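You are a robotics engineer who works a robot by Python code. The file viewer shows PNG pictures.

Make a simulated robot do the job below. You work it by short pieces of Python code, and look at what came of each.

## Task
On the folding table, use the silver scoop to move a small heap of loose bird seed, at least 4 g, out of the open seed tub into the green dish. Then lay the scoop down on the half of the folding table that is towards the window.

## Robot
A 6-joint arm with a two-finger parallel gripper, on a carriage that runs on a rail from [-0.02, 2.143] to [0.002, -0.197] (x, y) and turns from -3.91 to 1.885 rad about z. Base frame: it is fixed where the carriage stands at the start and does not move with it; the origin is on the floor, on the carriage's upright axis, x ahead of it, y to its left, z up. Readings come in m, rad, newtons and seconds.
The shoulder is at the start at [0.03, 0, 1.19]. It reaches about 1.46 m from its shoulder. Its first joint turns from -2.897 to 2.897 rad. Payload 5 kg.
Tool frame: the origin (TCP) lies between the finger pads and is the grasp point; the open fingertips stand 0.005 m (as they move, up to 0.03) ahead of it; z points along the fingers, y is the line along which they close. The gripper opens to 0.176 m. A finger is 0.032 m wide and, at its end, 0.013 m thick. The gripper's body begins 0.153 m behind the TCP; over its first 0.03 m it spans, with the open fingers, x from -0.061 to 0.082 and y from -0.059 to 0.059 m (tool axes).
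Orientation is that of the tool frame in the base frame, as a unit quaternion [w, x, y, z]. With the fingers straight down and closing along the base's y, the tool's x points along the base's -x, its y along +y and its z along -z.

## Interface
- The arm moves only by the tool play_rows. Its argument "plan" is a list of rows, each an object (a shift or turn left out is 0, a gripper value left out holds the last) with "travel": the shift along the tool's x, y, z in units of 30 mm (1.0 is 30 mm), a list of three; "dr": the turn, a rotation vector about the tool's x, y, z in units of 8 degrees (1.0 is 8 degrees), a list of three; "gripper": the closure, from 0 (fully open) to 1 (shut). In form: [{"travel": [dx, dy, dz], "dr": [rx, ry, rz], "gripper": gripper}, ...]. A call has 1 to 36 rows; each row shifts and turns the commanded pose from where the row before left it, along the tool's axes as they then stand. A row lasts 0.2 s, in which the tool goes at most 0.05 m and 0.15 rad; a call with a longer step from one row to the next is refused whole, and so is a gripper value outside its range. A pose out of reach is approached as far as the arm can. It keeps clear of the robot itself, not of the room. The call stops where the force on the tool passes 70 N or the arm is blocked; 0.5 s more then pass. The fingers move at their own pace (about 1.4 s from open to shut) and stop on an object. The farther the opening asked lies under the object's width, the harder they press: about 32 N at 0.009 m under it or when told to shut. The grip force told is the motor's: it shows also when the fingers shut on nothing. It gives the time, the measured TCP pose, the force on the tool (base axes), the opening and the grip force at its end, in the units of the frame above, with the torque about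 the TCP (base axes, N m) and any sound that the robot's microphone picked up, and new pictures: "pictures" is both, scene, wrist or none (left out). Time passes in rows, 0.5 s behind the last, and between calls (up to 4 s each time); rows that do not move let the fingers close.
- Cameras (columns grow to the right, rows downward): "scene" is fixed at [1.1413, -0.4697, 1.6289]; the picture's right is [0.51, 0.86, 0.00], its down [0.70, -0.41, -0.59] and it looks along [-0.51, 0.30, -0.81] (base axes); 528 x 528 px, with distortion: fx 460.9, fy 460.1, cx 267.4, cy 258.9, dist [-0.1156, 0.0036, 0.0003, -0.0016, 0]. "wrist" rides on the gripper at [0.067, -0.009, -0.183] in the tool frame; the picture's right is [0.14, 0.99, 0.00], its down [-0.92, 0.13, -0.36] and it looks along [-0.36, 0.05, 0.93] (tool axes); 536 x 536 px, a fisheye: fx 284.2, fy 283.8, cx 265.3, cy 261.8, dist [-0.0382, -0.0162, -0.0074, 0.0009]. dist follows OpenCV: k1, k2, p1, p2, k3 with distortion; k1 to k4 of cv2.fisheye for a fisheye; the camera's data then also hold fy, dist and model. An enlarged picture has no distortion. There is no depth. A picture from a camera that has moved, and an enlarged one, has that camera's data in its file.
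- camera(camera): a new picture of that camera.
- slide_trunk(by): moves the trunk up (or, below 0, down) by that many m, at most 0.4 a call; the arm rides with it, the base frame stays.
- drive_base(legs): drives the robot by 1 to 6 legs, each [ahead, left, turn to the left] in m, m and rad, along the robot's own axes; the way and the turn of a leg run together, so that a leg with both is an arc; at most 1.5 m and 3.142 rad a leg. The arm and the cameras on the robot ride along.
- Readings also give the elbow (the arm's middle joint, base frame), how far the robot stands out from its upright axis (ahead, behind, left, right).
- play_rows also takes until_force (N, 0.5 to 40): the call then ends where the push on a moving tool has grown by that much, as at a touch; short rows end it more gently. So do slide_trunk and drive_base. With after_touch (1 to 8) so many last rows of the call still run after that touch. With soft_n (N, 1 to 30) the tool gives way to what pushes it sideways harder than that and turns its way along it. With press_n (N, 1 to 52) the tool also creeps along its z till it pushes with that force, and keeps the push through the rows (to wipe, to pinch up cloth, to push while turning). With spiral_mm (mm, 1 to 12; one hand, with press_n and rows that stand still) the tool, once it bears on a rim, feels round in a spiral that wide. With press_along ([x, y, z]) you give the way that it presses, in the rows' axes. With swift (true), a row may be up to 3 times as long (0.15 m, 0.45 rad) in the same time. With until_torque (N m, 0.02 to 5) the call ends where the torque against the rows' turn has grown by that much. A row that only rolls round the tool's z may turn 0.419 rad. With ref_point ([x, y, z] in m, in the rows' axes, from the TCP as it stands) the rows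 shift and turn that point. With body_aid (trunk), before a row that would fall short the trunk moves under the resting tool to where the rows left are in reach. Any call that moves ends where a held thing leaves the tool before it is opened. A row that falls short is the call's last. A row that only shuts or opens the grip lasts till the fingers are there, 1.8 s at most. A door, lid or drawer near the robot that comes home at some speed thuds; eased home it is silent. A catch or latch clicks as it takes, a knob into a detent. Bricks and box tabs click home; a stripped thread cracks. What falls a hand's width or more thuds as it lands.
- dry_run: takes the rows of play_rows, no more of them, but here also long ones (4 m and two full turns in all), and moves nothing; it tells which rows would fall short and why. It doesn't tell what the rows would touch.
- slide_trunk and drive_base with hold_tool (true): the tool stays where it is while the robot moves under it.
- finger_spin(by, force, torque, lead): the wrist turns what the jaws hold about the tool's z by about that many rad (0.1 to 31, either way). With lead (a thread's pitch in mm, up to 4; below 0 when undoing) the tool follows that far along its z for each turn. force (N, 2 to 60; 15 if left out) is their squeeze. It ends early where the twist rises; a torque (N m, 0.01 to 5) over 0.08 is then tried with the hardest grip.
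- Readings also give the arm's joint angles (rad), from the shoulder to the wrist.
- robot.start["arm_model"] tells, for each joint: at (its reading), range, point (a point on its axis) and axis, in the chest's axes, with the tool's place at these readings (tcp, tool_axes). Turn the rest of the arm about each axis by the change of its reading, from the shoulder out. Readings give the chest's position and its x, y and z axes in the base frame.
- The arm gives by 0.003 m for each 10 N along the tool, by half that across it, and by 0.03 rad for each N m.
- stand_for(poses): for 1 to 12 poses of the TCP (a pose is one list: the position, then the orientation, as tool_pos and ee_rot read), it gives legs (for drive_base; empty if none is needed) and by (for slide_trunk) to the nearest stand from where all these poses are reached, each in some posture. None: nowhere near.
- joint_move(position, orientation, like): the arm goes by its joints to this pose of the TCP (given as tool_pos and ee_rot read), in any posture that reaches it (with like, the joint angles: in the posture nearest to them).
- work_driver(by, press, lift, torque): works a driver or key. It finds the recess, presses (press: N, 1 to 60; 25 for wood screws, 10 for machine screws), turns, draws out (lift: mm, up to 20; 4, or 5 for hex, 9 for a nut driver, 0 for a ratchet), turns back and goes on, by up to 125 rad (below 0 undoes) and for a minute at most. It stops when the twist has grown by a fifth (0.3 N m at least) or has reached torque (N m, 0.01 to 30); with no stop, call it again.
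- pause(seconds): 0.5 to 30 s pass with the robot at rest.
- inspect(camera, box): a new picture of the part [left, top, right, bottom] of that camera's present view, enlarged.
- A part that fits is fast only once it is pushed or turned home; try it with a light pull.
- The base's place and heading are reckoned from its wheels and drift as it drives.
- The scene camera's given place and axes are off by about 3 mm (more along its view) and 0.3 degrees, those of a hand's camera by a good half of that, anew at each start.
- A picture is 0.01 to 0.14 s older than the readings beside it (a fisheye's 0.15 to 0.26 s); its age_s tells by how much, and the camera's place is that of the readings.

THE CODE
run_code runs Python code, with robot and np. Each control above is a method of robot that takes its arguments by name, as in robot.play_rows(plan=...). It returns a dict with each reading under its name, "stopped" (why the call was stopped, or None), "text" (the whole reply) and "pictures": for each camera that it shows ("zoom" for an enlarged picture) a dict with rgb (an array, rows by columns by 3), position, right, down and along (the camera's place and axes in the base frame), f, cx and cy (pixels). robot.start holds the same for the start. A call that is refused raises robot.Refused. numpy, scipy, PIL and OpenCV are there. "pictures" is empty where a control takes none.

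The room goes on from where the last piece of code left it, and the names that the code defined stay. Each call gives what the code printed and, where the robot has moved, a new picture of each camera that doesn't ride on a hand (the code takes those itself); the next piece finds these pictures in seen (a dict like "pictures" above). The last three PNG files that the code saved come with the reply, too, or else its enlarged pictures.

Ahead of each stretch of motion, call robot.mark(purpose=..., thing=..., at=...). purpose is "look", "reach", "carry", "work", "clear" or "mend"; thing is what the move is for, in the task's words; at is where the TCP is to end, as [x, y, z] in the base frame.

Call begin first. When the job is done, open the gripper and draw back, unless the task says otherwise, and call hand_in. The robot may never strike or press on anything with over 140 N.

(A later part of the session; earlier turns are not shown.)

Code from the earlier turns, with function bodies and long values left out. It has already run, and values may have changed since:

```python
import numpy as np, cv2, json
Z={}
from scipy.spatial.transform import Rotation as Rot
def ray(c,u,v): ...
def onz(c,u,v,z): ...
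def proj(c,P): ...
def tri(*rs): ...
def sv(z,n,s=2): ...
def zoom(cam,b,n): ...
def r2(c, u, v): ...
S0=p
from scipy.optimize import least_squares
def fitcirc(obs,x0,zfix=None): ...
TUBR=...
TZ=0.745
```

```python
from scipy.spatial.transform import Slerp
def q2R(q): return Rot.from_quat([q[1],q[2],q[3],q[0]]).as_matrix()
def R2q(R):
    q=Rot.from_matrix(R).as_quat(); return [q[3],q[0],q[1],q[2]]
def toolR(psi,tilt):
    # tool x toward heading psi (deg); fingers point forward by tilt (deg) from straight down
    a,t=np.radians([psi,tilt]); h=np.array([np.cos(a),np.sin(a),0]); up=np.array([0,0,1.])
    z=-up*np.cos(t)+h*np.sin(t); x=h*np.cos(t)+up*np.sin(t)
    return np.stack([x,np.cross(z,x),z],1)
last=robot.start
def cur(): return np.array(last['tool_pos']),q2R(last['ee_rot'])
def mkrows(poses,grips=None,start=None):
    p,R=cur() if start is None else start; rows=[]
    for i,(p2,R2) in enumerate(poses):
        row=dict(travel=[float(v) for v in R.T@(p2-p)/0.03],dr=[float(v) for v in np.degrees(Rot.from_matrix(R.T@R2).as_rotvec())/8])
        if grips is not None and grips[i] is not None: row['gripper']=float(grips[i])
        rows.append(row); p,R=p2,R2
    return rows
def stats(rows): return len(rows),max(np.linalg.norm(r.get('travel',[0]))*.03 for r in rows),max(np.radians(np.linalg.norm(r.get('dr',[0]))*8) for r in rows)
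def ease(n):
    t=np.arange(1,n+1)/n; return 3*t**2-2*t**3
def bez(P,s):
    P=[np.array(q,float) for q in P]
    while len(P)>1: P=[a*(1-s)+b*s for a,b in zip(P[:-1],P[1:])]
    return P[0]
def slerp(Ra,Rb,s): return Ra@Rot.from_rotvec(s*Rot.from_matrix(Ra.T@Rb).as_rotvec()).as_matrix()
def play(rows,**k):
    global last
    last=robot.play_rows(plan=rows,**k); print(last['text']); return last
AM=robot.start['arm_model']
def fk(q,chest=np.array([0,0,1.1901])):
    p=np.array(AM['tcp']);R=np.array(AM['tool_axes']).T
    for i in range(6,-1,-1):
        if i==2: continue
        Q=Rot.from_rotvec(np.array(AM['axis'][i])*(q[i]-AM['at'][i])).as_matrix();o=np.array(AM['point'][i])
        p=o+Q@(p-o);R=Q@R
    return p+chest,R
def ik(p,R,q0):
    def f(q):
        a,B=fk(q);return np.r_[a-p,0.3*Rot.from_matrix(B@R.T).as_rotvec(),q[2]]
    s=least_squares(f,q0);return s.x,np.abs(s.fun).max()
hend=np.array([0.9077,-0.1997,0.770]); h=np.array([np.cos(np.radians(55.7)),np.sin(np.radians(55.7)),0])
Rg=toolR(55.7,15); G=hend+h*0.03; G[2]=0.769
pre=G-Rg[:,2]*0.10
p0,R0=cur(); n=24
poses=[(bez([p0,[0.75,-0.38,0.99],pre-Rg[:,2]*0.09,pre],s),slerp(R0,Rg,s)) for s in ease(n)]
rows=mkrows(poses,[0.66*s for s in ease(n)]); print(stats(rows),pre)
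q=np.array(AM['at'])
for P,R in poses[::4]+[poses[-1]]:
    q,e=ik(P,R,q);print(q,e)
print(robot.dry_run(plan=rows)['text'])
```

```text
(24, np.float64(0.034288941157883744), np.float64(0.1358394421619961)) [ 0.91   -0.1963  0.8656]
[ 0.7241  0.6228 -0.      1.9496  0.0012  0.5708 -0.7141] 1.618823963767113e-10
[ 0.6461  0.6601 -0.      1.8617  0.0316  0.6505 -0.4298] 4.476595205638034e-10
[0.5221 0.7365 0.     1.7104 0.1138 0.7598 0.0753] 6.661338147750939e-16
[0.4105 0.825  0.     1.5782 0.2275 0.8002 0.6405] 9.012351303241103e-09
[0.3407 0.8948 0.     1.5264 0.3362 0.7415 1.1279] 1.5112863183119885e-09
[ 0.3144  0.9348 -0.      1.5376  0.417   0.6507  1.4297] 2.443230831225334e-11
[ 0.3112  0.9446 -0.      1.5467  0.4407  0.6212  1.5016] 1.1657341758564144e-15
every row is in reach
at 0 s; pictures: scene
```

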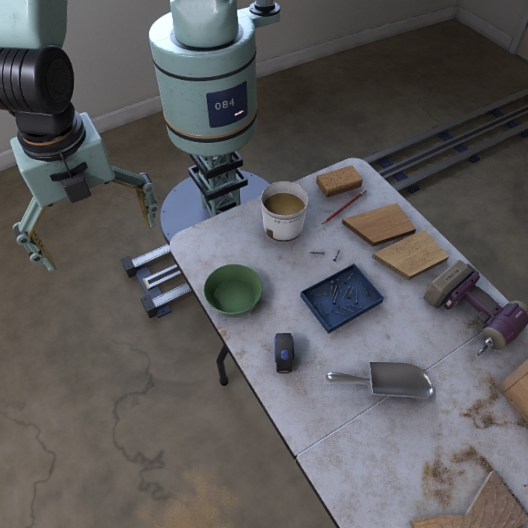

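```python
TUB=np.array([0.5245,-0.061]); DISH=np.array([0.6427,-0.2625])
def hv(psi): return np.array([np.cos(np.radians(psi)),np.sin(np.radians(psi)),0])
def rough(tip,psi,th,al=15):
    Rs=toolR(psi,-th) # x forward along scoop, z down
    return np.array(tip)-Rs[:,0]*0.19-Rs[:,2]*0.036, toolR(psi,al-th)
for psi in (60,75,90):
  qq=q.copy(); print(psi)
  for nm,tip,ps,th in [('lift',[.95,-.03,.88],58,0),('mid',[.75,-.05,.9],(56+psi)/2,25),('above',[*TUB,.87],psi,55),('in',[*TUB,.785],psi,55),('sweep',np.r_[TUB,.79]+hv(psi)*.04,psi,38),('up',np.r_[TUB,.83]+hv(psi)*.04,psi,18),('out',np.r_[TUB,.87]+hv(psi)*.04,psi,-5),('dish',np.r_[DISH,.86]+hv(56)*.02,56,0),('d2',np.r_[DISH,.81],56,20),('d3',np.r_[DISH,.79],56,40),('pour',np.r_[DISH,.78],56,65),('b',[.65,-.17,.82],40,30),('lay',[.66,-.125,.747],30,0)]:
    P,R=rough(tip,ps,th); qq,e=ik(P,R,qq); print(nm,P,qq,round(e,4))
```

```text
60
lift [ 0.8493 -0.1911  0.916 ] [ 0.3291  0.8289 -0.      1.6978  0.4597  0.6043  1.4212] 0.0
mid [ 0.6668 -0.1831  1.0129] [ 0.1983  0.5707  0.      2.0004 -0.2715  0.6505  2.1542] 0.0
above [ 0.4848 -0.1298  1.0463] [-0.0985  0.5252  0.      2.2752 -0.7086  0.9317  2.7959] 0.0
in [ 0.4848 -0.1298  0.9613] [-0.0985  0.6691  0.      2.2975 -0.8049  0.8106  2.945 ] 0.0
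sweep [ 0.4807 -0.1368  0.9353] [ 0.0468  0.6     0.      2.3969 -0.8414  0.4843  2.8627] 0.0
up [ 0.4597 -0.1732  0.923 ] [ 0.3462  0.5513 -0.      2.4996 -0.4771  0.1124  2.2231] 0.0
out [ 0.4483 -0.193   0.8893] [ 0.6791  0.6641 -0.      2.5126 -1.63   -0.3453  3.0393] 0.0
dish [ 0.5476 -0.4034  0.896 ] [ 0.7911  0.7283  0.      2.0676 -2.5468 -0.4701  3.9653] 0.0
d2 [ 0.5497 -0.4003  0.9088] [ 0.612   0.6855 -0.      2.094  -3.3845 -0.3705  4.9209] 0.0
d3 [ 0.5743 -0.364   0.9397] [ 0.3778  0.6954  0.      2.0587 -3.911  -0.6352  5.6117] 0.0
pour [ 0.616  -0.302   0.9674] [ 0.1235  0.8273  0.      1.9121 -4.0161 -1.0977  5.8802] 0.0
b [ 0.5377 -0.2642  0.9462] [ 0.3489  0.6123 -0.      2.1869 -3.6069 -0.5228  5.6617] 0.0
lay [ 0.4955 -0.22    0.783 ] [ 0.5924  0.8711 -0.      2.4823 -3.7785  0.4016  5.779 ] 0.0
75
lift [ 0.8493 -0.1911  0.916 ] [ 0.3291  0.8289 -0.      1.6978  0.4597  0.6043  1.4212] 0.0
mid [ 0.6849 -0.1928  1.0129] [ 0.2037  0.583   0.      1.9718 -0.2851  0.6457  2.0281] 0.0
above [ 0.5039 -0.1378  1.0463] [-0.1295  0.5026 -0.      2.3404 -0.9122  0.85    2.7712] 0.0
in [ 0.5039 -0.1378  0.9613] [-0.1296  0.6553  0.      2.3637 -1.0547  0.7521  2.9753] 0.0
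sweep [ 0.5018 -0.1456  0.9353] [ 0.0394  0.5953  0.      2.4191 -1.0825  0.4462  2.8505] 0.0
up [ 0.491  -0.1862  0.923 ] [ 0.349   0.564  -0.      2.4381 -0.37    0.1447  1.8501] 0.0
out [ 0.4851 -0.2082  0.8893] [0.6421 0.6807 0.     2.3701 0.9829 0.3916 0.2226] 0.0
dish [ 0.5476 -0.4034  0.896 ] [0.7912 0.7283 0.     2.0677 0.5949 0.47   0.8235] 0.0
d2 [ 0.5497 -0.4003  0.9088] [ 0.6121  0.6855  0.      2.094  -0.2429  0.3705  1.7792] 0.0
d3 [ 0.5743 -0.364   0.9397] [ 0.3779  0.6954  0.      2.0587 -0.7694  0.6352  2.4701] 0.0
pour [ 0.616  -0.302   0.9674] [ 0.1236  0.8273 -0.      1.912  -0.8746  1.0977  2.7386] 0.0
b [ 0.5377 -0.2642  0.9462] [ 0.349   0.6123  0.      2.1869 -0.4654  0.5228  2.5201] 0.0
lay [ 0.4955 -0.22    0.783 ] [ 0.5926  0.8711  0.      2.4823 -0.6371 -0.4015  2.6373] 0.0
90
lift [ 0.8493 -0.1911  0.916 ] [ 0.3291  0.8289 -0.      1.6978  0.4597  0.6043  1.4212] 0.0
mid [ 0.7041 -0.2001  1.0129] [ 0.2066  0.5958 -0.      1.9419 -0.2934  0.6406  1.9001] 0.0
above [ 0.5245 -0.1405  1.0463] [-0.1476  0.4791  0.      2.4113 -1.1532  0.7692  2.7803] 0.0
in [ 0.5245 -0.1405  0.9613] [-0.1476  0.6429 -0.      2.4359 -1.3503  0.7096  3.0462] 0.0
sweep [ 0.5245 -0.1486  0.9353] [ 0.0373  0.5906  0.      2.4425 -1.3557  0.4112  2.8672] 0.0
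up [ 0.5245 -0.1906  0.923 ] [ 0.3369  0.5783 -0.      2.3776 -0.2867  0.1755  1.5161] 0.0
out [ 0.5245 -0.2134  0.8893] [0.5847 0.7074 0.     2.2364 0.657  0.4859 0.3586] 0.0
dish [ 0.5476 -0.4034  0.896 ] [ 0.7912  0.7283 -0.      2.0677  0.5949  0.47    0.8235] 0.0
d2 [ 0.5497 -0.4003  0.9088] [ 0.6121  0.6855  0.      2.094  -0.2429  0.3705  1.7792] 0.0
d3 [ 0.5743 -0.364   0.9397] [ 0.3779  0.6954 -0.      2.0587 -0.7694  0.6352  2.4701] 0.0
pour [ 0.616  -0.302   0.9674] [ 0.1236  0.8273  0.      1.912  -0.8746  1.0977  2.7386] 0.0
b [ 0.5377 -0.2642  0.9462] [ 0.349   0.6123  0.      2.1869 -0.4654  0.5228  2.5201] 0.0
lay [ 0.4955 -0.22    0.783 ] [ 0.5926  0.8711 -0.      2.4823 -0.6371 -0.4015  2.6373] 0.0
at 0 s; pictures: none, as the robot has not moved
```

```python
def ik2(p,R,q0,dz=0,dy=0): return ik(p-np.array([0,dy,dz]),R,q0)
for dz in (0,-0.14):
 for al in (5,15,25):
  for psi in (60,90,105,120,140):
    qq=q.copy(); Q=[]
    for nm,tip,ps,th in [('lift',[.95,-.03,.88],58,0),('mid',[.75,-.05,.9],(56+psi)/2,25),('above',[*TUB,.87],psi,50),('in',[*TUB,.785],psi,50),('sweep',np.r_[TUB,.79]+hv(psi)*.04,psi,38),('s',np.r_[TUB,.81]+hv(psi)*.04,psi,28),('up',np.r_[TUB,.83]+hv(psi)*.04,psi,18),('u',np.r_[TUB,.85]+hv(psi)*.04,psi,6),('out',np.r_[TUB,.87]+hv(psi)*.04,psi,-5)]:
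        P,R=rough(tip,ps,th,al); qq,e=ik2(P,R,qq,dz); Q.append(qq)
    Q=np.array(Q)[2:]
    print(dz,al,psi,'minq6 %.2f maxq4 %.2f q5 %.2f..%.2f q7 %.2f..%.2f'%(Q[:,5].min(),Q[:,3].max(),Q[:,4].min(),Q[:,4].max(),Q[:,6].min(),Q[:,6].max()))
```

```text
0 5 60 minq6 -0.17 maxq4 2.52 q5 -1.54..-0.36 q7 2.05..3.07
0 5 90 minq6 0.16 maxq4 2.45 q5 -1.43..0.54 q7 0.54..3.13
0 5 105 minq6 0.21 maxq4 2.51 q5 -1.76..0.36 q7 0.52..3.23
0 5 120 minq6 0.17 maxq4 2.59 q5 -2.10..0.24 q7 0.44..3.32
0 5 140 minq6 0.11 maxq4 2.68 q5 -2.52..0.14 q7 0.29..3.34
0 15 60 minq6 -0.35 maxq4 2.52 q5 -1.75..-0.48 q7 2.22..3.32
0 15 90 minq6 0.18 maxq4 2.44 q5 -1.39..0.66 q7 0.36..3.01
0 15 105 minq6 0.20 maxq4 2.50 q5 -1.72..0.46 q7 0.38..3.09
0 15 120 minq6 0.18 maxq4 2.55 q5 -2.06..0.32 q7 0.33..3.16
0 15 140 minq6 0.12 maxq4 2.60 q5 -2.50..0.18 q7 0.22..3.21
0 25 60 minq6 -0.51 maxq4 2.51 q5 -2.08..-0.38 q7 2.17..3.70
0 25 90 minq6 0.18 maxq4 2.44 q5 -1.31..0.69 q7 0.27..2.82
0 25 105 minq6 0.21 maxq4 2.46 q5 -1.61..0.50 q7 0.30..2.86
0 25 120 minq6 0.18 maxq4 2.49 q5 -1.93..0.36 q7 0.28..2.92
0 25 140 minq6 0.12 maxq4 2.51 q5 -2.39..0.21 q7 0.19..3.01
-0.14 5 60 minq6 0.38 maxq4 2.46 q5 -0.71..0.48 q7 1.08..2.77
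-0.14 5 90 minq6 0.46 maxq4 2.39 q5 -1.13..0.29 q7 0.81..2.73
-0.14 5 105 minq6 0.42 maxq4 2.47 q5 -1.40..0.22 q7 0.67..2.76
-0.14 5 120 minq6 0.37 maxq4 2.54 q5 -1.72..0.17 q7 0.53..2.83
-0.14 5 140 minq6 0.23 maxq4 2.62 q5 -2.22..0.10 q7 0.33..2.95
-0.14 15 60 minq6 0.41 maxq4 2.46 q5 -0.65..0.80 q7 0.67..2.66
-0.14 15 90 minq6 0.48 maxq4 2.38 q5 -1.01..0.45 q7 0.60..2.53
-0.14 15 105 minq6 0.43 maxq4 2.43 q5 -1.24..0.34 q7 0.52..2.50
-0.14 15 120 minq6 0.38 maxq4 2.48 q5 -1.51..0.26 q7 0.42..2.51
-0.14 15 140 minq6 0.24 maxq4 2.53 q5 -1.98..0.15 q7 0.27..2.62
-0.14 25 60 minq6 0.44 maxq4 2.45 q5 -0.56..0.95 q7 0.42..2.51
-0.14 25 90 minq6 0.50 maxq4 2.36 q5 -0.81..0.55 q7 0.47..2.25
-0.14 25 105 minq6 0.45 maxq4 2.38 q5 -0.95..0.42 q7 0.43..2.13
-0.14 25 120 minq6 0.39 maxq4 2.41 q5 -1.09..0.31 q7 0.36..2.01
-0.14 25 140 minq6 0.26 maxq4 2.43 q5 -1.28..0.19 q7 0.24..1.86
at 0 s; pictures: none, as the robot has not moved
```

```python
AL=20
Rg=toolR(55.7,AL); pre=G-Rg[:,2]*0.095
top=pre+[0,0,0.14]
p0,R0=cur(); n=23
poses=[(p0+(top-p0)*s,slerp(R0,Rg,s)) for s in ease(n)]
rows=mkrows(poses,[0.66*s for s in ease(n)]); print(stats(rows),top)
robot.mark(purpose='reach',thing='silver scoop',at=[float(v) for v in G-Rg[:,2]*0.015])
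play(rows,pictures='wrist'); W1=last['pictures']['wrist']
last=robot.slide_trunk(by=-0.14); print(last['text'])
W2=robot.camera(camera='wrist')['pictures']['wrist']; sv(W1,'w1'); sv(W2,'w2')
```

```text
(23, np.float64(0.02871387607174284), np.float64(0.14244047321600942)) [ 0.9063 -0.2018  0.9983]
time_s: 5.2
tool_pos: [0.9059, -0.2005, 0.9989]
ee_rot: [-0.082, 0.871, 0.459, 0.154]
wrist_force: [1.0, 0.3, 0.5]
torque: [0.02, -0.03, -0.02]
opening: 0.0596
finger_force: 0.0
joint angles: [0.349, 0.801, 0.0, 1.55, 0.501, 0.766, 1.461]
elbow: [0.4993, -0.1728, 1.61]
joints allow a turn about the tool's z of: [1.571, -4.363]
trunk travel left (down, up): [-0.157, 0.193]
robot x, y, heading: [-0.0025, 0.003, 0.005]
stands out: [0.956, 0.247, 2.374, 0.428]
chest position: [0.0002, 0.0, 1.1901]
chest axes: [[1.0, 0.0, -0.0001], [0.0, 1.0, 0.0], [0.0001, 0.0, 1.0]]
time_s: 7.5
tool_pos: [0.9054, -0.2012, 0.8588]
ee_rot: [-0.082, 0.871, 0.459, 0.154]
wrist_force: [-0.2, 0.2, -0.3]
torque: [-0.01, -0.01, 0.01]
opening: 0.0596
finger_force: 0.1
joint angles: [0.351, 0.801, 0.0, 1.55, 0.503, 0.766, 1.459]
elbow: [0.5023, -0.1726, 1.4672]
trunk travel left (down, up): [-0.017, 0.333]
robot x, y, heading: [-0.0025, 0.003, 0.005]
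stands out: [0.956, 0.247, 2.374, 0.428]
chest position: [0.0, -0.0004, 1.0504]
chest axes: [[1.0, 0.0, -0.0001], [0.0, 1.0, 0.0], [0.0001, 0.0, 1.0]]
at 8 s; pictures: scene, w1.png, w2.png
```

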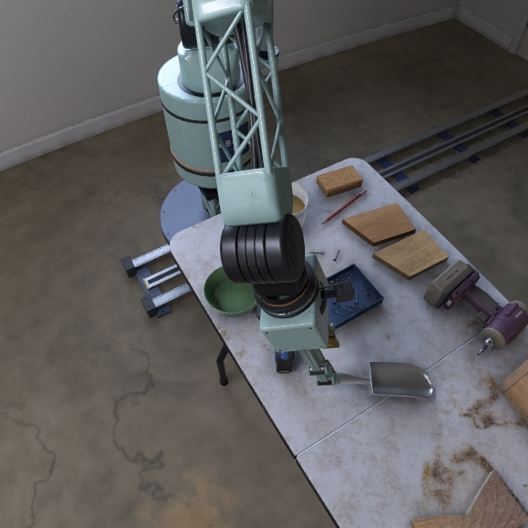

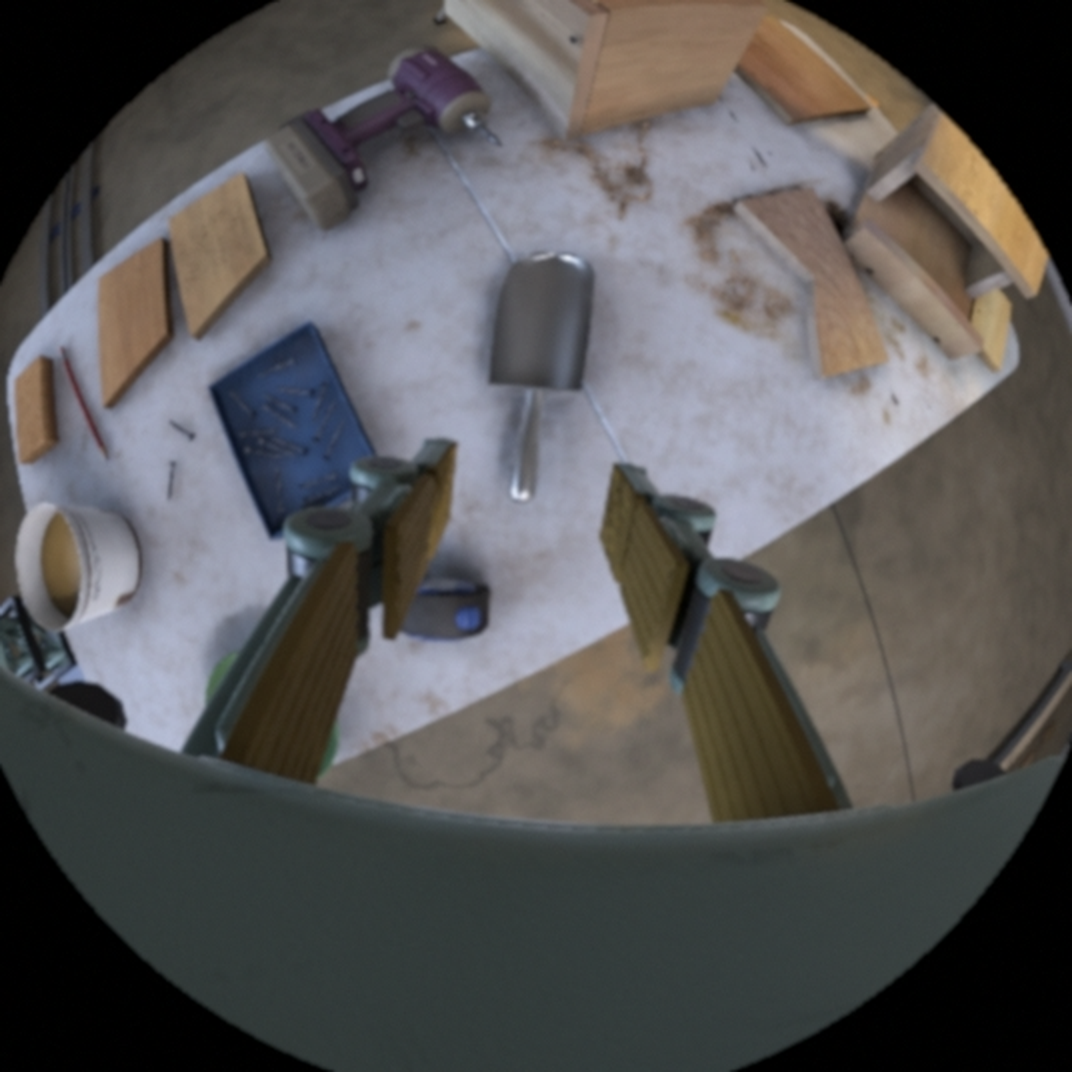

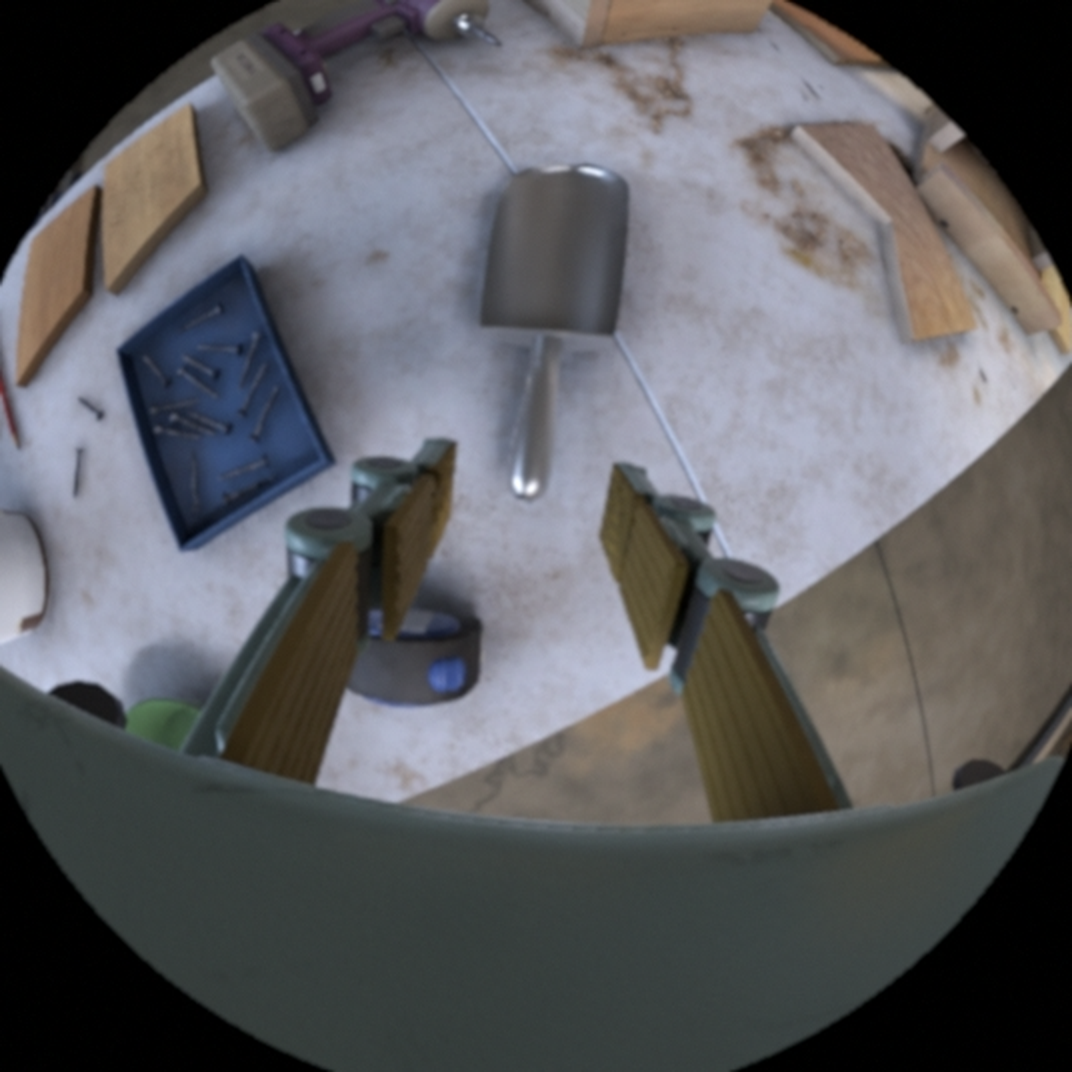

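```python
zoom('wrist',[185,72,370,257],'ws2')
zoom('wrist',[228,75,328,175],'ws3')
zoom('scene',[360,338,445,423],'ss2')
```

```text
at 8 s; pictures: ws2.png, ws3.png, ss2.png
```

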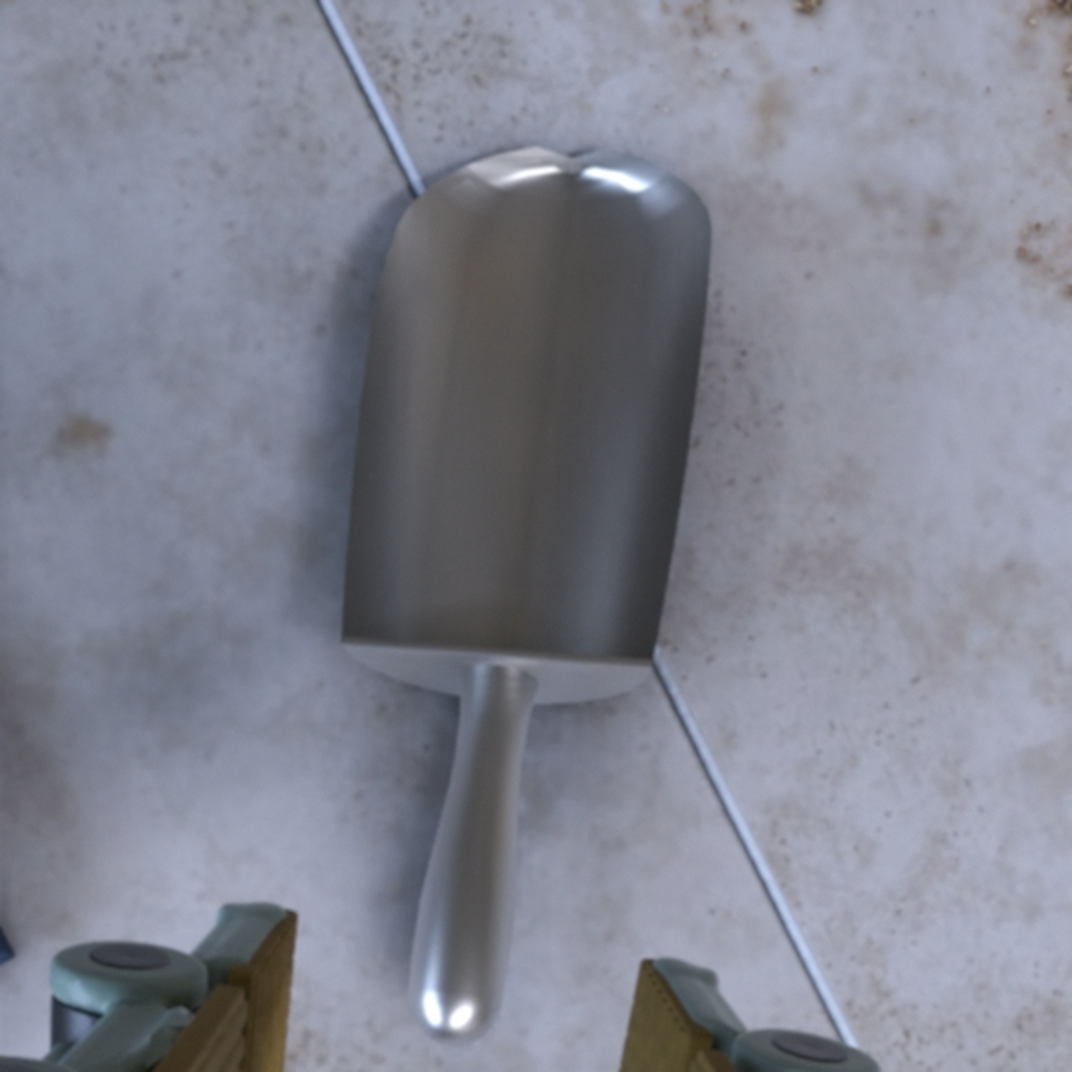

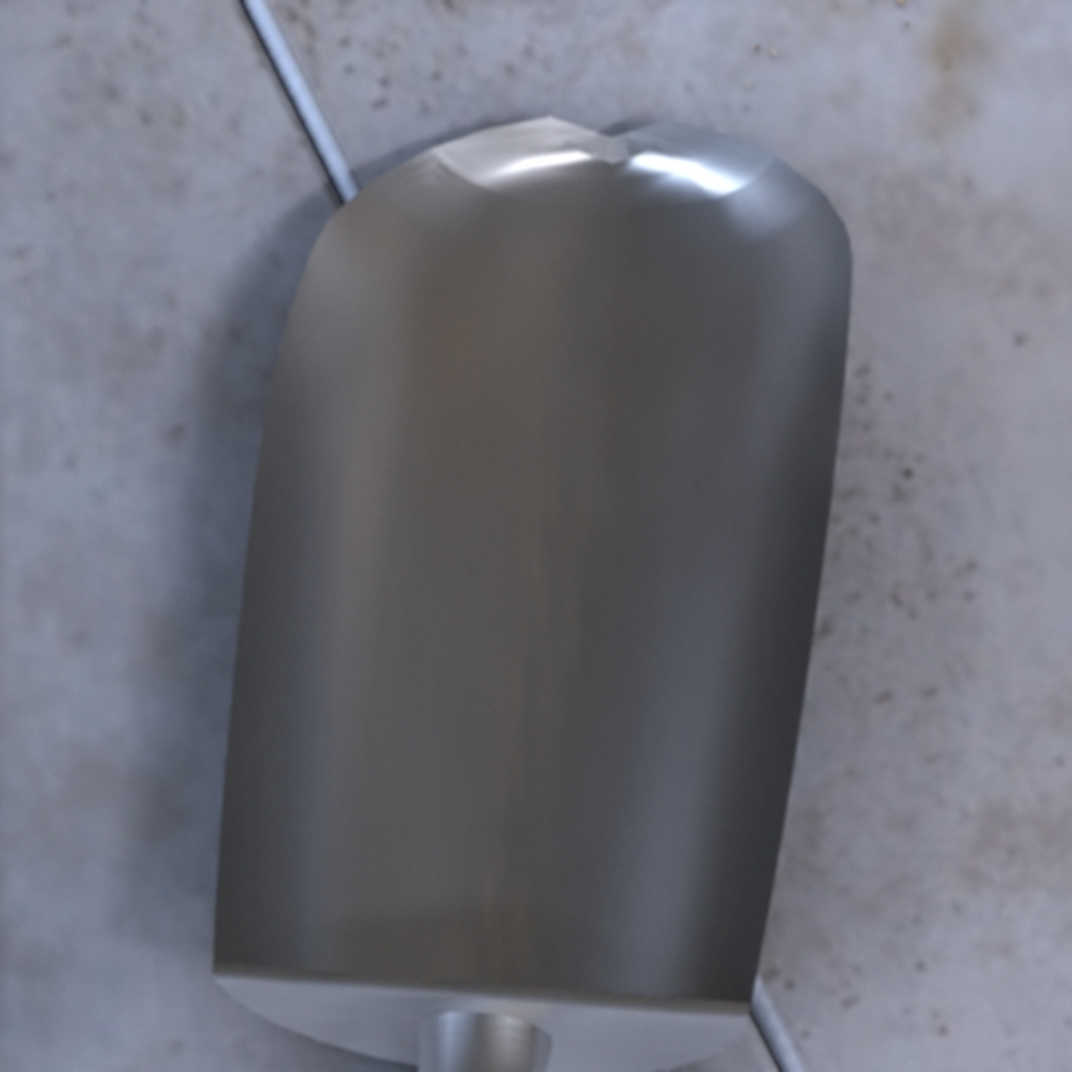

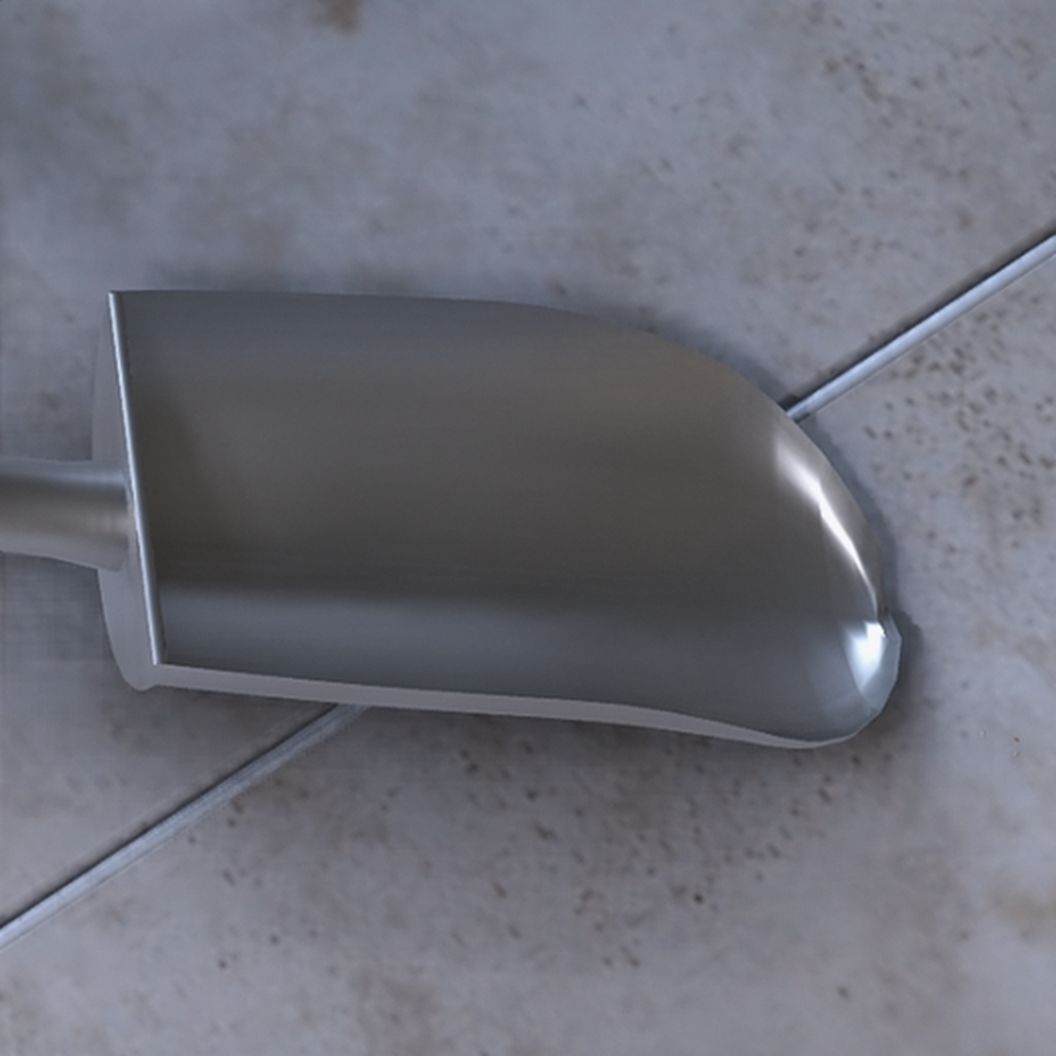

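```python
print('stain',tri(r2(Z['scoop'],574,177),r2(Z['wscoop'],953,578),r2(Z['ws2'],86,431)))
print('speck',tri(r2(Z['ss2'],698,898),r2(Z['ws3'],907,472)))
print('speck',tri(r2(Z['ss2'],843,992),r2(Z['ws3'],1020,339)))
cL=tri(r2(Z['ss2'],110,292),r2(Z['ws2'],342,641),r2(Z['wscoop'],665,726));print('cL',cL)
cL=tri(r2(Z['ss2'],110,292),r2(Z['ws2'],342,641));print('cL',cL)
cR=tri(r2(Z['ss2'],158,665),r2(Z['ws2'],653,662));print('cR',cR)
nt=tri(r2(Z['ss2'],880,600),r2(Z['ws3'],612,135));print('notch',nt)
he=tri(r2(Z['scoop'],130,490),r2(Z['wscoop'],365,645),r2(Z['ws2'],455,995));print('hend',he)
print(tri(r2(Z['scoop'],130,490),r2(Z['ws2'],455,995)))
O=(cL[0]+cR[0])/2; print(O,np.linalg.norm(cL[0]-cR[0]),np.degrees(np.arctan2(*(nt[0]-he[0])[[1,0]])),np.degrees(np.arctan2(*(cL[0]-cR[0])[[1,0]]))-90)
ps0=np.degrees(np.arctan2(*(nt[0]-he[0])[[1,0]])); h=hv(ps0); l=hv(ps0+90)
def loc(P): return np.array([(P-O)@h,(P-O)@l,P[2]-0.745])
def dens(pts,k=60):
    pts=np.array(pts,float);return np.concatenate([np.linspace(a,b,k,endpoint=False) for a,b in zip(pts[:-1],pts[1:])])
sl=[(110,292),(250,291),(400,296),(500,302),(580,315),(660,338),(730,372),(790,418),(840,475),(872,535),(884,575)]
wl=[(214,972),(222,820),(238,640),(258,470),(280,350),(300,285),(330,220),(360,193),(435,150),(500,126),(552,117)]
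sr=[(158,665),(300,678),(450,691),(600,701),(680,713),(750,732),(810,743),(850,737),(885,708),(900,660)]
wr=[(752,1003),(780,860),(810,670),(833,490),(848,340),(852,260),(845,225),(820,187),(770,152),(720,131),(670,123)]
for s_,w_ in((sl,wl),(sr,wr)):
    D=[r2(Z['ws3'],*x) for x in dens(w_)]
    for pt in s_:
        a=r2(Z['ss2'],*pt); T=[tri(a,b) for b in D]; T=[t for t in T if .74<t[0][2]<.785]; t=min(T,key=lambda t:t[1][0]); print(loc(t[0])*1000,round(t[1][0]*1000,2))
print(loc(nt[0]),loc(he[0]))
for (a,b,v) in [(462,537,690),(456,522,760),(440,518,830),(420,515,900),(410,508,960),(408,502,995)]:
    A=onz(Z['ws2'],a/2,v/2,.768);B=onz(Z['ws2'],b/2,v/2,.768);print(loc((A+B)/2)*1000,np.linalg.norm(A-B)*1000)
P,R=cur()
for u,v,y in [(297,912,-.0298),(643,960,.0298)]:
    o,d=r2(Z['ws2'],u,v); o=R.T@(o-P);d=R.T@d; print('fingertip',o+d*(y-o[1])/d[1], o+d*(0.016-o[0])/d[0])
```

```text
stain (array([ 0.8968, -0.0247,  0.7444]), [0.0018383998679496834, 0.0008129502969829433, 0.0023815400751907327])
speck (array([ 1.0526, -0.0784,  0.7471]), [0.0009978688527781947, 0.0009978688527782537])
speck (array([ 1.0759, -0.0685,  0.747 ]), [0.0008979617416358789, 0.000897961741635881])
cL (array([ 0.9277, -0.1065,  0.7717]), [0.0013312796300286413, 0.0018242601064827131, 0.0007941237631463884])
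cL (array([ 0.9279, -0.1076,  0.7756]), [0.00138769324009081, 0.0013876932400909835])
cR (array([ 0.9849, -0.1445,  0.7859]), [0.0015473261756552843, 0.0015473261756552125])
notch (array([ 1.0313, -0.0235,  0.7569]), [0.000771242619556299, 0.0007712426195563699])
hend (array([ 0.9142, -0.1886,  0.7689]), [0.0016231618534916063, 0.00013511553109195389, 0.0017081305084419263])
(array([ 0.9143, -0.1887,  0.7701]), [0.001646486326077823, 0.001646486326077803])
[ 0.9564 -0.1261  0.7808] 0.06870701929481428 54.65113236785375 57.055075165284904
[-1.5407 33.8462 30.7425] 1.29
[21.3194 36.3215 28.8659] 0.08
[46.5977 37.7262 28.3402] 0.03
[63.4633 38.1688 28.1966] 0.02
[77.459  38.0794 25.72  ] 0.02
[92.2011 37.4936 20.2509] 0.01
[106.3003  36.3799  11.0676] 0.01
[110.1201  21.7794  27.4905] 0.0
[120.7186  16.8286  17.1174] 0.01
[125.156    7.2031  16.3333] 0.21
[131.3165   6.1066   5.6854] 1.96
Traceback (most recent call last):
  File "code12", line 23, in <module>
    a=r2(Z['ss2'],*pt); T=[tri(a,b) for b in D]; T=[t for t in T if .74<t[0][2]<.785]; t=min(T,key=lambda t:t[1][0]); print(loc(t[0])*1000,round(t[1][0]*1000,2))
                                                                                         ~~~^^^^^^^^^^^^^^^^^^^^^^^^
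ValueError: min() iterable argument is empty
at 8 s; pictures: none, as the robot has not moved
```

```python
def zq(cam,b,n):
    Z[n]=robot.inspect(camera=cam,box=b)['pictures']['zoom']; return Z[n]
zq('wrist',[0,170,170,340],'w2a');zq('wrist',[290,10,450,170],'w2b');zq('wrist',[140,270,320,410],'w2c');zq('wrist',[340,150,500,310],'w2d');zq('wrist',[110,30,270,190],'w2e')
zq('scene',[400,330,528,458],'s2a');zq('scene',[380,400,508,528],'s2b');zq('scene',[270,390,400,520],'s2c');zq('scene',[290,190,390,290],'s2d');zq('scene',[370,260,470,360],'s2e')
RES=0.0007;X0,Y0=0.38,-0.34;NX,NY=1250,880
gx,gy=np.meshgrid(X0+RES*np.arange(NX),Y0+RES*np.arange(NY));GP=np.stack([gx.ravel(),gy.ravel(),np.full(gx.size,.745)],1)
def ortho(c):
    D=GP-c['position'];zz=D@c['along'];u=c['f']*(D@c['right'])/zz+c['cx'];v=c['f']*(D@c['down'])/zz+c['cy']
    im=cv2.remap(c['rgb'],u.reshape(NY,NX).astype('f4'),v.reshape(NY,NX).astype('f4'),cv2.INTER_LINEAR).astype('f4')
    m=(im.min(2)>55)&(zz.reshape(NY,NX)>0)&(im[...,1]<im[...,2]+12)&(im[...,2]<im[...,0]*1.35)
    g=np.log(im[...,2]+5); g=cv2.GaussianBlur(g,(0,0),1.0)-cv2.GaussianBlur(g,(0,0),5)
    return g,cv2.erode(m.astype('u1'),np.ones((15,15)))>0
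groups={'S':['scoop','tub','dish','s2a','s2b','s2c','s2d','s2e'],'A':['wscoop','wdish','wtub'],'B':['ws2','w2a','w2b','w2c','w2d','w2e']}
OR={n:ortho(Z[n]) for g in groups.values() for n in g}
def match(groups):
  tracks=[];hs=20;sr_=16
  for j in range(40,NY-40,28):
    for i in range(40,NX-40,28):
        s=[n for n in groups['S'] if OR[n][1][j-hs:j+hs+1,i-hs:i+hs+1].all()]
        if not s: continue
        T=OR[s[0]][0][j-hs:j+hs+1,i-hs:i+hs+1]; tr=[(s[0],np.array([X0+RES*i,Y0+RES*j,.745]))]
        for g in groups:
            if g=='S':continue
            for n in groups[g]:
                if not OR[n][1][j-hs-4:j+hs+5,i-hs-4:i+hs+5].all(): continue
                C=cv2.matchTemplate(OR[n][0][j-hs-sr_:j+hs+sr_+1,i-hs-sr_:i+hs+sr_+1],T,cv2.TM_CCOEFF_NORMED)
                _,mx,_,(a,b)=cv2.minMaxLoc(C)
                if mx>.72 and 0<a<2*sr_ and 0<b<2*sr_:
                    da=.5*(C[b,a-1]-C[b,a+1])/(C[b,a-1]-2*mx+C[b,a+1]);db=.5*(C[b-1,a]-C[b+1,a])/(C[b-1,a]-2*mx+C[b+1,a])
                    tr.append((n,np.array([X0+RES*(i+a+da-sr_),Y0+RES*(j+b+db-sr_),.745])));break
        if len(tr)>1: tracks.append(tr)
  return tracks
tracks=match(groups)
from collections import Counter
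print(len(tracks),Counter(n for t in tracks for n,_ in t))
def iss(c): return abs(c['position'][2]-1.6289)<1e-3
def corr(c,x):
    e=x[:6] if iss(c) else x[6:12]
    B=np.stack([c['right'],c['down'],c['along']],1); Q=Rot.from_rotvec(B@e[3:]).as_matrix()
    return np.array(c['position'])+B@e[:3],Q
def ba(tracks):
  def res(x):
    C={n:corr(Z[n],x) for n in OR}; o=[]
    for t in tracks:
        Ps=[]
        for n,P in t:
            c,Q=C[n]; d=Q@(P-Z[n]['position']); Ps.append((c+d*(x[12]-c[2])/d[2])[:2])
        Ps=np.array(Ps); o+=list(((Ps-Ps.mean(0))/0.0006).ravel())
    return np.r_[o,x[:3]/.003,x[3:6]/.005,x[6:9]/.0018,x[9:12]/.003]
  s=least_squares(res,np.r_[np.zeros(12),.745],loss='soft_l1',x_scale=.001); print(s.x,np.std(s.fun[:-12])*.6,np.sqrt(np.diag(np.linalg.inv(s.jac.T@s.jac)))); return s.x
XC=ba(tracks)
def cc(c):
    o,Q=corr(c,XC); d=dict(c); d['position']=o
    for k in('right','down','along'): d[k]=Q@c[k]
    return d
def r2(c,u,v): return ray(cc(c),(u-0.5)/2,(v-0.5)/2)
print('stain',tri(r2(Z['scoop'],574,177),r2(Z['wscoop'],953,578),r2(Z['ws2'],86,431)))
cL=tri(r2(Z['ss2'],110,292),r2(Z['ws2'],342,641),r2(Z['wscoop'],665,726));print('cL',cL)
print(tri(r2(Z['ss2'],110,292),r2(Z['ws2'],342,641)))
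cR=tri(r2(Z['ss2'],158,665),r2(Z['ws2'],653,662));print('cR',cR)
nt=tri(r2(Z['ss2'],880,600),r2(Z['ws3'],612,135));print('notch',nt)
he=tri(r2(Z['scoop'],130,490),r2(Z['wscoop'],365,645),r2(Z['ws2'],455,995));print('hend',he)
P,R=cur()
for u,v,y in [(297,912,-.0298),(643,960,.0298)]:
    o,d=r2(Z['ws2'],u,v); o=R.T@(o-P);d=R.T@d; print('fingertip',o+d*(y-o[1])/d[1], o+d*(0.016-o[0])/d[0])
```

```text
187 Counter({'scoop': 60, 'w2e': 51, 'ws2': 47, 'w2b': 42, 's2c': 39, 's2a': 31, 'wscoop': 26, 's2e': 25, 'w2d': 17, 's2b': 17, 'w2a': 16, 's2d': 15, 'wtub': 9})
[-0.0015 -0.0026  0.0007 -0.0052  0.004  -0.0015  0.0006  0.0004  0.0004
  0.0004  0.0002 -0.0004  0.7426] 0.6104838150499573 [0.0015 0.0019 0.0021 0.0014 0.0018 0.002  0.0006 0.0009 0.0017 0.0007
 0.0007 0.0021 0.0021]
stain (array([ 0.8984, -0.0226,  0.7417]), [0.0006611381668014909, 0.0004797301374284291, 0.0009342649960885378])
cL (array([ 0.9293, -0.1051,  0.7695]), [0.0002704995090202163, 0.0002465702702426516, 2.650725901290454e-05])
(array([ 0.9293, -0.1051,  0.7694]), [0.000257803793578454, 0.0002578037935784945])
cR (array([ 0.9869, -0.1433,  0.7824]), [0.0003504820445688841, 0.00035048204456891605])
notch (array([ 1.034 , -0.0203,  0.7515]), [4.862066987958941e-05, 4.862066987954614e-05])
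hend (array([ 0.9157, -0.1877,  0.7673]), [0.0003772700689716514, 0.0007602331937701564, 0.0004949110107422407])
fingertip [ 0.0155 -0.0298  0.0236] [ 0.016  -0.0296  0.0214]
fingertip [0.0157 0.0298 0.0223] [0.016  0.0296 0.021 ]
at 8 s; pictures: 028_zoom.png, 029_zoom.png, 030_zoom.png
```

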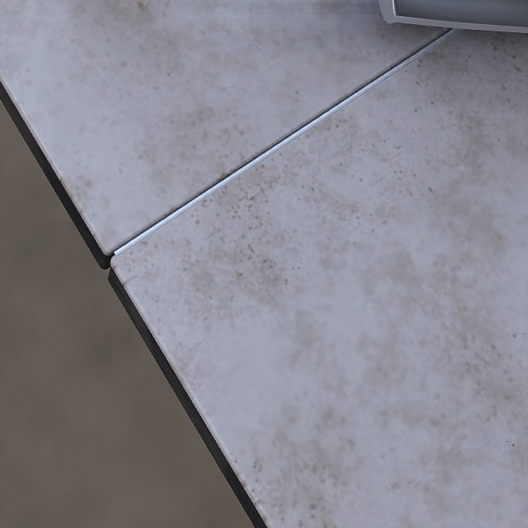

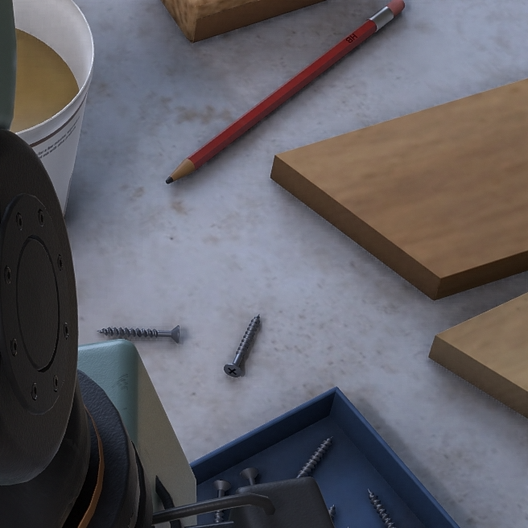

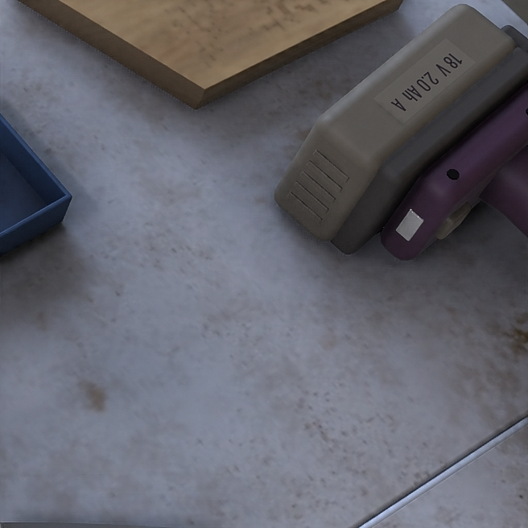

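```python
TZ=XC[12]
print(proj(cc(Z['wscoop']),np.linspace(cL[0],cR[0],11))*2)
O=(cL[0]+cR[0])/2
ps0=np.degrees(np.arctan2(*(O-he[0])[[1,0]])); print(O,np.linalg.norm(cL[0]-cR[0]),ps0,np.degrees(np.arctan2(*(cL[0]-cR[0])[[1,0]]))-90)
ps0=56.2
h=hv(ps0); l=cL[0]-cR[0]; l-=h*(l@h); l/=np.linalg.norm(l); u_=np.cross(h,l); print(l,u_)
def loc(P): return np.array([(P-O)@h,(P-O)@l,(P-O)@u_])
for s_,w_ in((sl,wl),(sr,wr)):
    D=[r2(Z['ws3'],*x) for x in dens(w_)]
    for pt in s_:
        a=r2(Z['ss2'],*pt); T=[tri(a,b) for b in D]; T=[t for t in T if .738<t[0][2]<.79]; t=min(T,key=lambda t:t[1][0]); print(loc(t[0])*1000,round(t[1][0]*1000,2))
print(loc(nt[0]),loc(he[0]))
for (a,b,v) in [(462,537,690),(456,522,760),(440,518,830),(420,515,900),(410,508,960),(408,502,995)]:
    A=onz(cc(Z['ws2']),a/2,v/2,.7665);B=onz(cc(Z['ws2']),b/2,v/2,.7665);print((A+B)/2,loc((A+B)/2)*1000,np.linalg.norm(A-B)*1000)
def onback(c,u,v):
    o,d=r2(c,u,v);return loc(o+d*((O-o)@h)/(d@h))*1000
for pt in [(640,702),(612,687),(580,685),(540,691),(505,711),(462,770),(449,815),(452,860)]: print(onback(Z['wscoop'],*pt))
for pt in [(380,672),(420,688),(458,697),(540,705),(580,702),(620,694),(645,680)]: print('b',onback(Z['ws2'],*pt))
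```

```text
[[664.6092 725.5184]
 [645.1209 744.8095]
 [625.6803 764.0534]
 [606.2874 783.2502]
 [586.9417 802.4001]
 [567.6433 821.5033]
 [548.3919 840.5599]
 [529.1874 859.5702]
 [510.0295 878.5342]
 [490.9182 897.4522]
 [471.8532 916.3243]]
[ 0.9581 -0.1242  0.7759] 0.07026889691911893 56.25794890563976 56.463949588453545
[-0.817   0.5469 -0.1826] [-0.1518  0.1016  0.9832]
[-0.2653 35.0556 -0.0072] 0.15
[23.4044 36.3554  0.6019] 0.08
[48.8129 37.06    0.3954] 0.03
[65.7659 37.0551  0.2921] 0.01
[79.7471 36.851  -1.9605] 0.01
[94.3053 36.3484 -6.7594] 0.0
[98.3297 18.3376 11.2083] 0.0
[120.8414  34.5627 -26.227 ] 0.09
[127.2685  23.7977 -26.1846] 0.01
[129.1409  10.4788 -23.1189] 0.01
[133.3663   8.2062 -29.9066] 1.28
[  0.265  -35.317    0.4436] 0.56
[ 22.146  -36.6462   0.8482] 0.0
[ 45.9704 -37.4056   0.8302] 0.05
[ 69.8571 -37.3822   0.2354] 0.04
[ 83.2823 -37.0814  -2.557 ] 0.05
[ 95.9286 -36.5444  -8.0009] 0.02
[107.0203 -35.1185 -12.8142] 0.02
[115.1822 -31.4156 -16.6635] 0.01
[123.5874 -23.3948 -20.7684] 0.02
[129.1129 -12.5958 -23.7537] 0.02
[ 0.1287 -0.0007 -0.025 ] [-0.0763  0.0015 -0.0085]
[ 0.9572 -0.13    0.7665] [-5.2542 -0.7679 -9.7487] 17.389524493552468
[ 0.9478 -0.1433  0.7665] [-21.55    -0.2968  -9.6612] 15.309229174720496
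[ 0.9384 -0.1566  0.7665] [-37.8576   0.0556  -9.5958] 18.10116636802872
[ 0.9287 -0.1699  0.7665] [-54.2371   0.7456  -9.4676] 22.054250312338684
[ 0.9207 -0.1813  0.7665] [-68.2593   1.0346  -9.4139] 22.760164546609495
[ 0.9162 -0.1882  0.7665] [-76.4217   0.9885  -9.4225] 21.838091284700205
[ 0.     34.2631 -8.8736]
[  0.      31.2249 -16.796 ]
[  0.      25.0391 -23.2044]
[  0.      15.6407 -29.757 ]
[ -0.       4.7239 -32.6794]
[  0.     -14.5358 -29.4497]
[  0.     -24.6649 -23.1643]
[ -0.     -30.9993 -13.9925]
b [ -0.      30.3332 -19.5614]
b [ -0.      22.1341 -29.5864]
b [ -0.      13.1685 -34.4718]
b [  0.      -7.6014 -35.7112]
b [  0.     -17.8719 -30.7282]
b [  0.     -27.7576 -22.1592]
b [  0.     -33.5324 -10.7379]
at 8 s; pictures: none, as the robot has not moved
```

```python
def C_(obs): return [(cc(c),p) for c,p in obs]
DISHR=[(Z['dish'],[(144,520),(172,398),(250,295),(370,218),(510,184),(600,186),(730,224),(835,298),(900,425),(917,500),(900,595),(825,715),(700,798),(560,838),(400,828),(280,775),(180,665)]),(Z['wdish'],[(132,560),(143,645),(205,745),(305,808),(430,828),(540,811),(828,430),(775,300),(690,235),(610,207),(500,200)])]
SEED=[(Z['tub'],[(245,455),(310,370),(400,322),(510,306),(620,324),(720,382),(790,480)]),(Z['wtub'],[(545,374),(572,440),(550,515),(490,587),(420,629),(362,643)])]
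rim=fitcirc(C_(TUBR),[.5,-.06,.055,.86]);print(rim)
dr=fitcirc(C_(DISHR),[.63,-.25,.065,.8]);print(dr)
sd=fitcirc(C_(SEED),[.5,-.06,.055,.83]);print(sd)
# scoop model, frame: origin O, x fwd, y left, z up
ex=np.array([0,22,48,68,83,96,107,115,123.6,129,132.5])/1e3
ey=np.array([35.3,36.6,37.4,37.4,37.1,36.5,35.1,31.6,24,13.5,5])/1e3
ez=np.array([0,0,0,0,-2.5,-7.8,-12.8,-16.7,-20.8,-23.8,-25])/1e3
bz=-np.array([35,35,35,35,35,35,34.5,33.5,31,28,26])/1e3
SP=[]
for x in np.r_[np.linspace(0,.11,56),np.linspace(.111,.1325,16)]:
    w_,e_,b_=[np.interp(x,ex,a) for a in(ey,ez,bz)]
    for t in np.linspace(-np.pi/2,np.pi/2,25): SP.append([x,w_*np.sin(t),e_+(b_-e_)*np.cos(t)])
SP=np.array(SP); TIP=np.array([.1325,0,-.025])
g=np.stack(np.meshgrid(np.arange(.001,.1325,.002),np.arange(-.037,.038,.002),np.arange(-.035,0,.002)),-1).reshape(-1,3)
w_,e_,b_=[np.interp(g[:,0],ex,a) for a in(ey-.001,ez,bz+.001)]
VOX=g[(g[:,2]<e_)&((g[:,1]/w_)**2+((g[:,2]-e_)/(b_-e_+1e-9))**2<1)]; print('vol ml',len(VOX)*.008)
RZ,RR=rim[0][3],rim[0][2]-.001; SZ,SR=sd[0][3],sd[0][2]
def place2d(Pts,s,z,th):
    t=np.radians(th);D=Pts-TIP
    return np.stack([s+D[:,0]*np.cos(t)+D[:,2]*np.sin(t),D[:,1],z-D[:,0]*np.sin(t)+D[:,2]*np.cos(t)],1)
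def clear3(Q):
    r=np.hypot(Q[:,0],Q[:,1]); rw=RR+(Q[:,2]-RZ)*0.05
    return np.where(Q[:,2]<RZ,rw-r,np.hypot(Q[:,2]-RZ,r-RR)).min()
def clear(s,z,th): return clear3(place2d(SP,s,z,th))
for th in (0,10,20,30,35,40,45,50,55,60,70):
    best=None
    for z in np.arange(.88,.755,-.002):
        ok=[s for s in np.arange(-.05,.055,.002) if clear(s,z,th)>.003]
        if not ok: break
        best=(z,min(ok),max(ok))
    print(th,np.round(best,3),'depth',round(SZ-best[0],3),'ml under',(place2d(VOX,0,best[0],th)[:,2]<SZ).sum()*.008)
```

```text
(array([ 0.5261, -0.0584,  0.0542,  0.8506]), np.float64(0.0009367391094722288))
(array([ 0.6443, -0.2604,  0.0637,  0.7843]), np.float64(0.001069442615438676))
(array([ 0.5255, -0.0577,  0.0508,  0.8131]), np.float64(0.0007239931835053004))
vol ml 206.544
0 [ 0.862 -0.05  -0.038] depth -0.049 ml under 0.0
10 [0.846 0.048 0.048] depth -0.033 ml under 0.0
20 [0.828 0.048 0.048] depth -0.015 ml under 0.0
30 [0.81  0.044 0.046] depth 0.003 ml under 0.976
35 [0.798 0.046 0.046] depth 0.015 ml under 11.776
40 [0.786 0.044 0.044] depth 0.027 ml under 27.44
45 [0.776 0.04  0.04 ] depth 0.037 ml under 41.712
50 [0.764 0.038 0.038] depth 0.049 ml under 61.136
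55 [0.756 0.03  0.034] depth 0.057 ml under 73.568
60 [0.756 0.018 0.032] depth 0.057 ml under 68.752
70 [ 0.756 -0.004  0.026] depth 0.057 ml under 63.36
at 8 s; pictures: none, as the robot has not moved
```

```python
G=np.array([0.9237,-0.1770,0.7668]); Rg=toolR(56.2,AL); Pg=G-Rg[:,2]*0.011
p0,R0=cur(); n=8
poses=[(bez([p0,Pg-Rg[:,2]*0.04,Pg],s),slerp(R0,Rg,s)) for s in ease(n)]
rows=mkrows(poses,[0.66+0.08*s for s in ease(n)])+[dict(gripper=1.0)]
robot.mark(purpose='reach',thing='silver scoop',at=[float(v) for v in Pg])
play(rows,pictures='wrist'); print(Pg)
sv(last['pictures']['wrist'],'w3')
zoom('wrist',[175,60,395,280],'ws4'); zoom('scene',[310,320,440,440],'ss4')
```

```text
time_s: 10.3
tool_pos: [0.9229, -0.1804, 0.775]
ee_rot: [-0.082, 0.868, 0.465, 0.154]
wrist_force: [0.1, -0.2, 0.1]
torque: [0.03, -0.01, 0.0]
opening: 0.0001
finger_force: 24.5
joint angles: [0.319, 0.899, 0.0, 1.545, 0.557, 0.677, 1.403]
elbow: [0.5425, -0.1698, 1.4265]
joints allow a turn about the tool's z of: [1.571, -4.363]
trunk travel left (down, up): [-0.017, 0.333]
robot x, y, heading: [-0.0025, 0.003, 0.005]
stands out: [0.962, 0.247, 2.374, 0.428]
chest position: [-0.0001, -0.0004, 1.0503]
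chest axes: [[1.0, 0.0, 0.0], [0.0, 1.0, 0.0], [0.0, 0.0, 1.0]]
[ 0.9216 -0.1801  0.7771]
at 11 s; pictures: scene, w3.png, ws4.png, ss4.png
```

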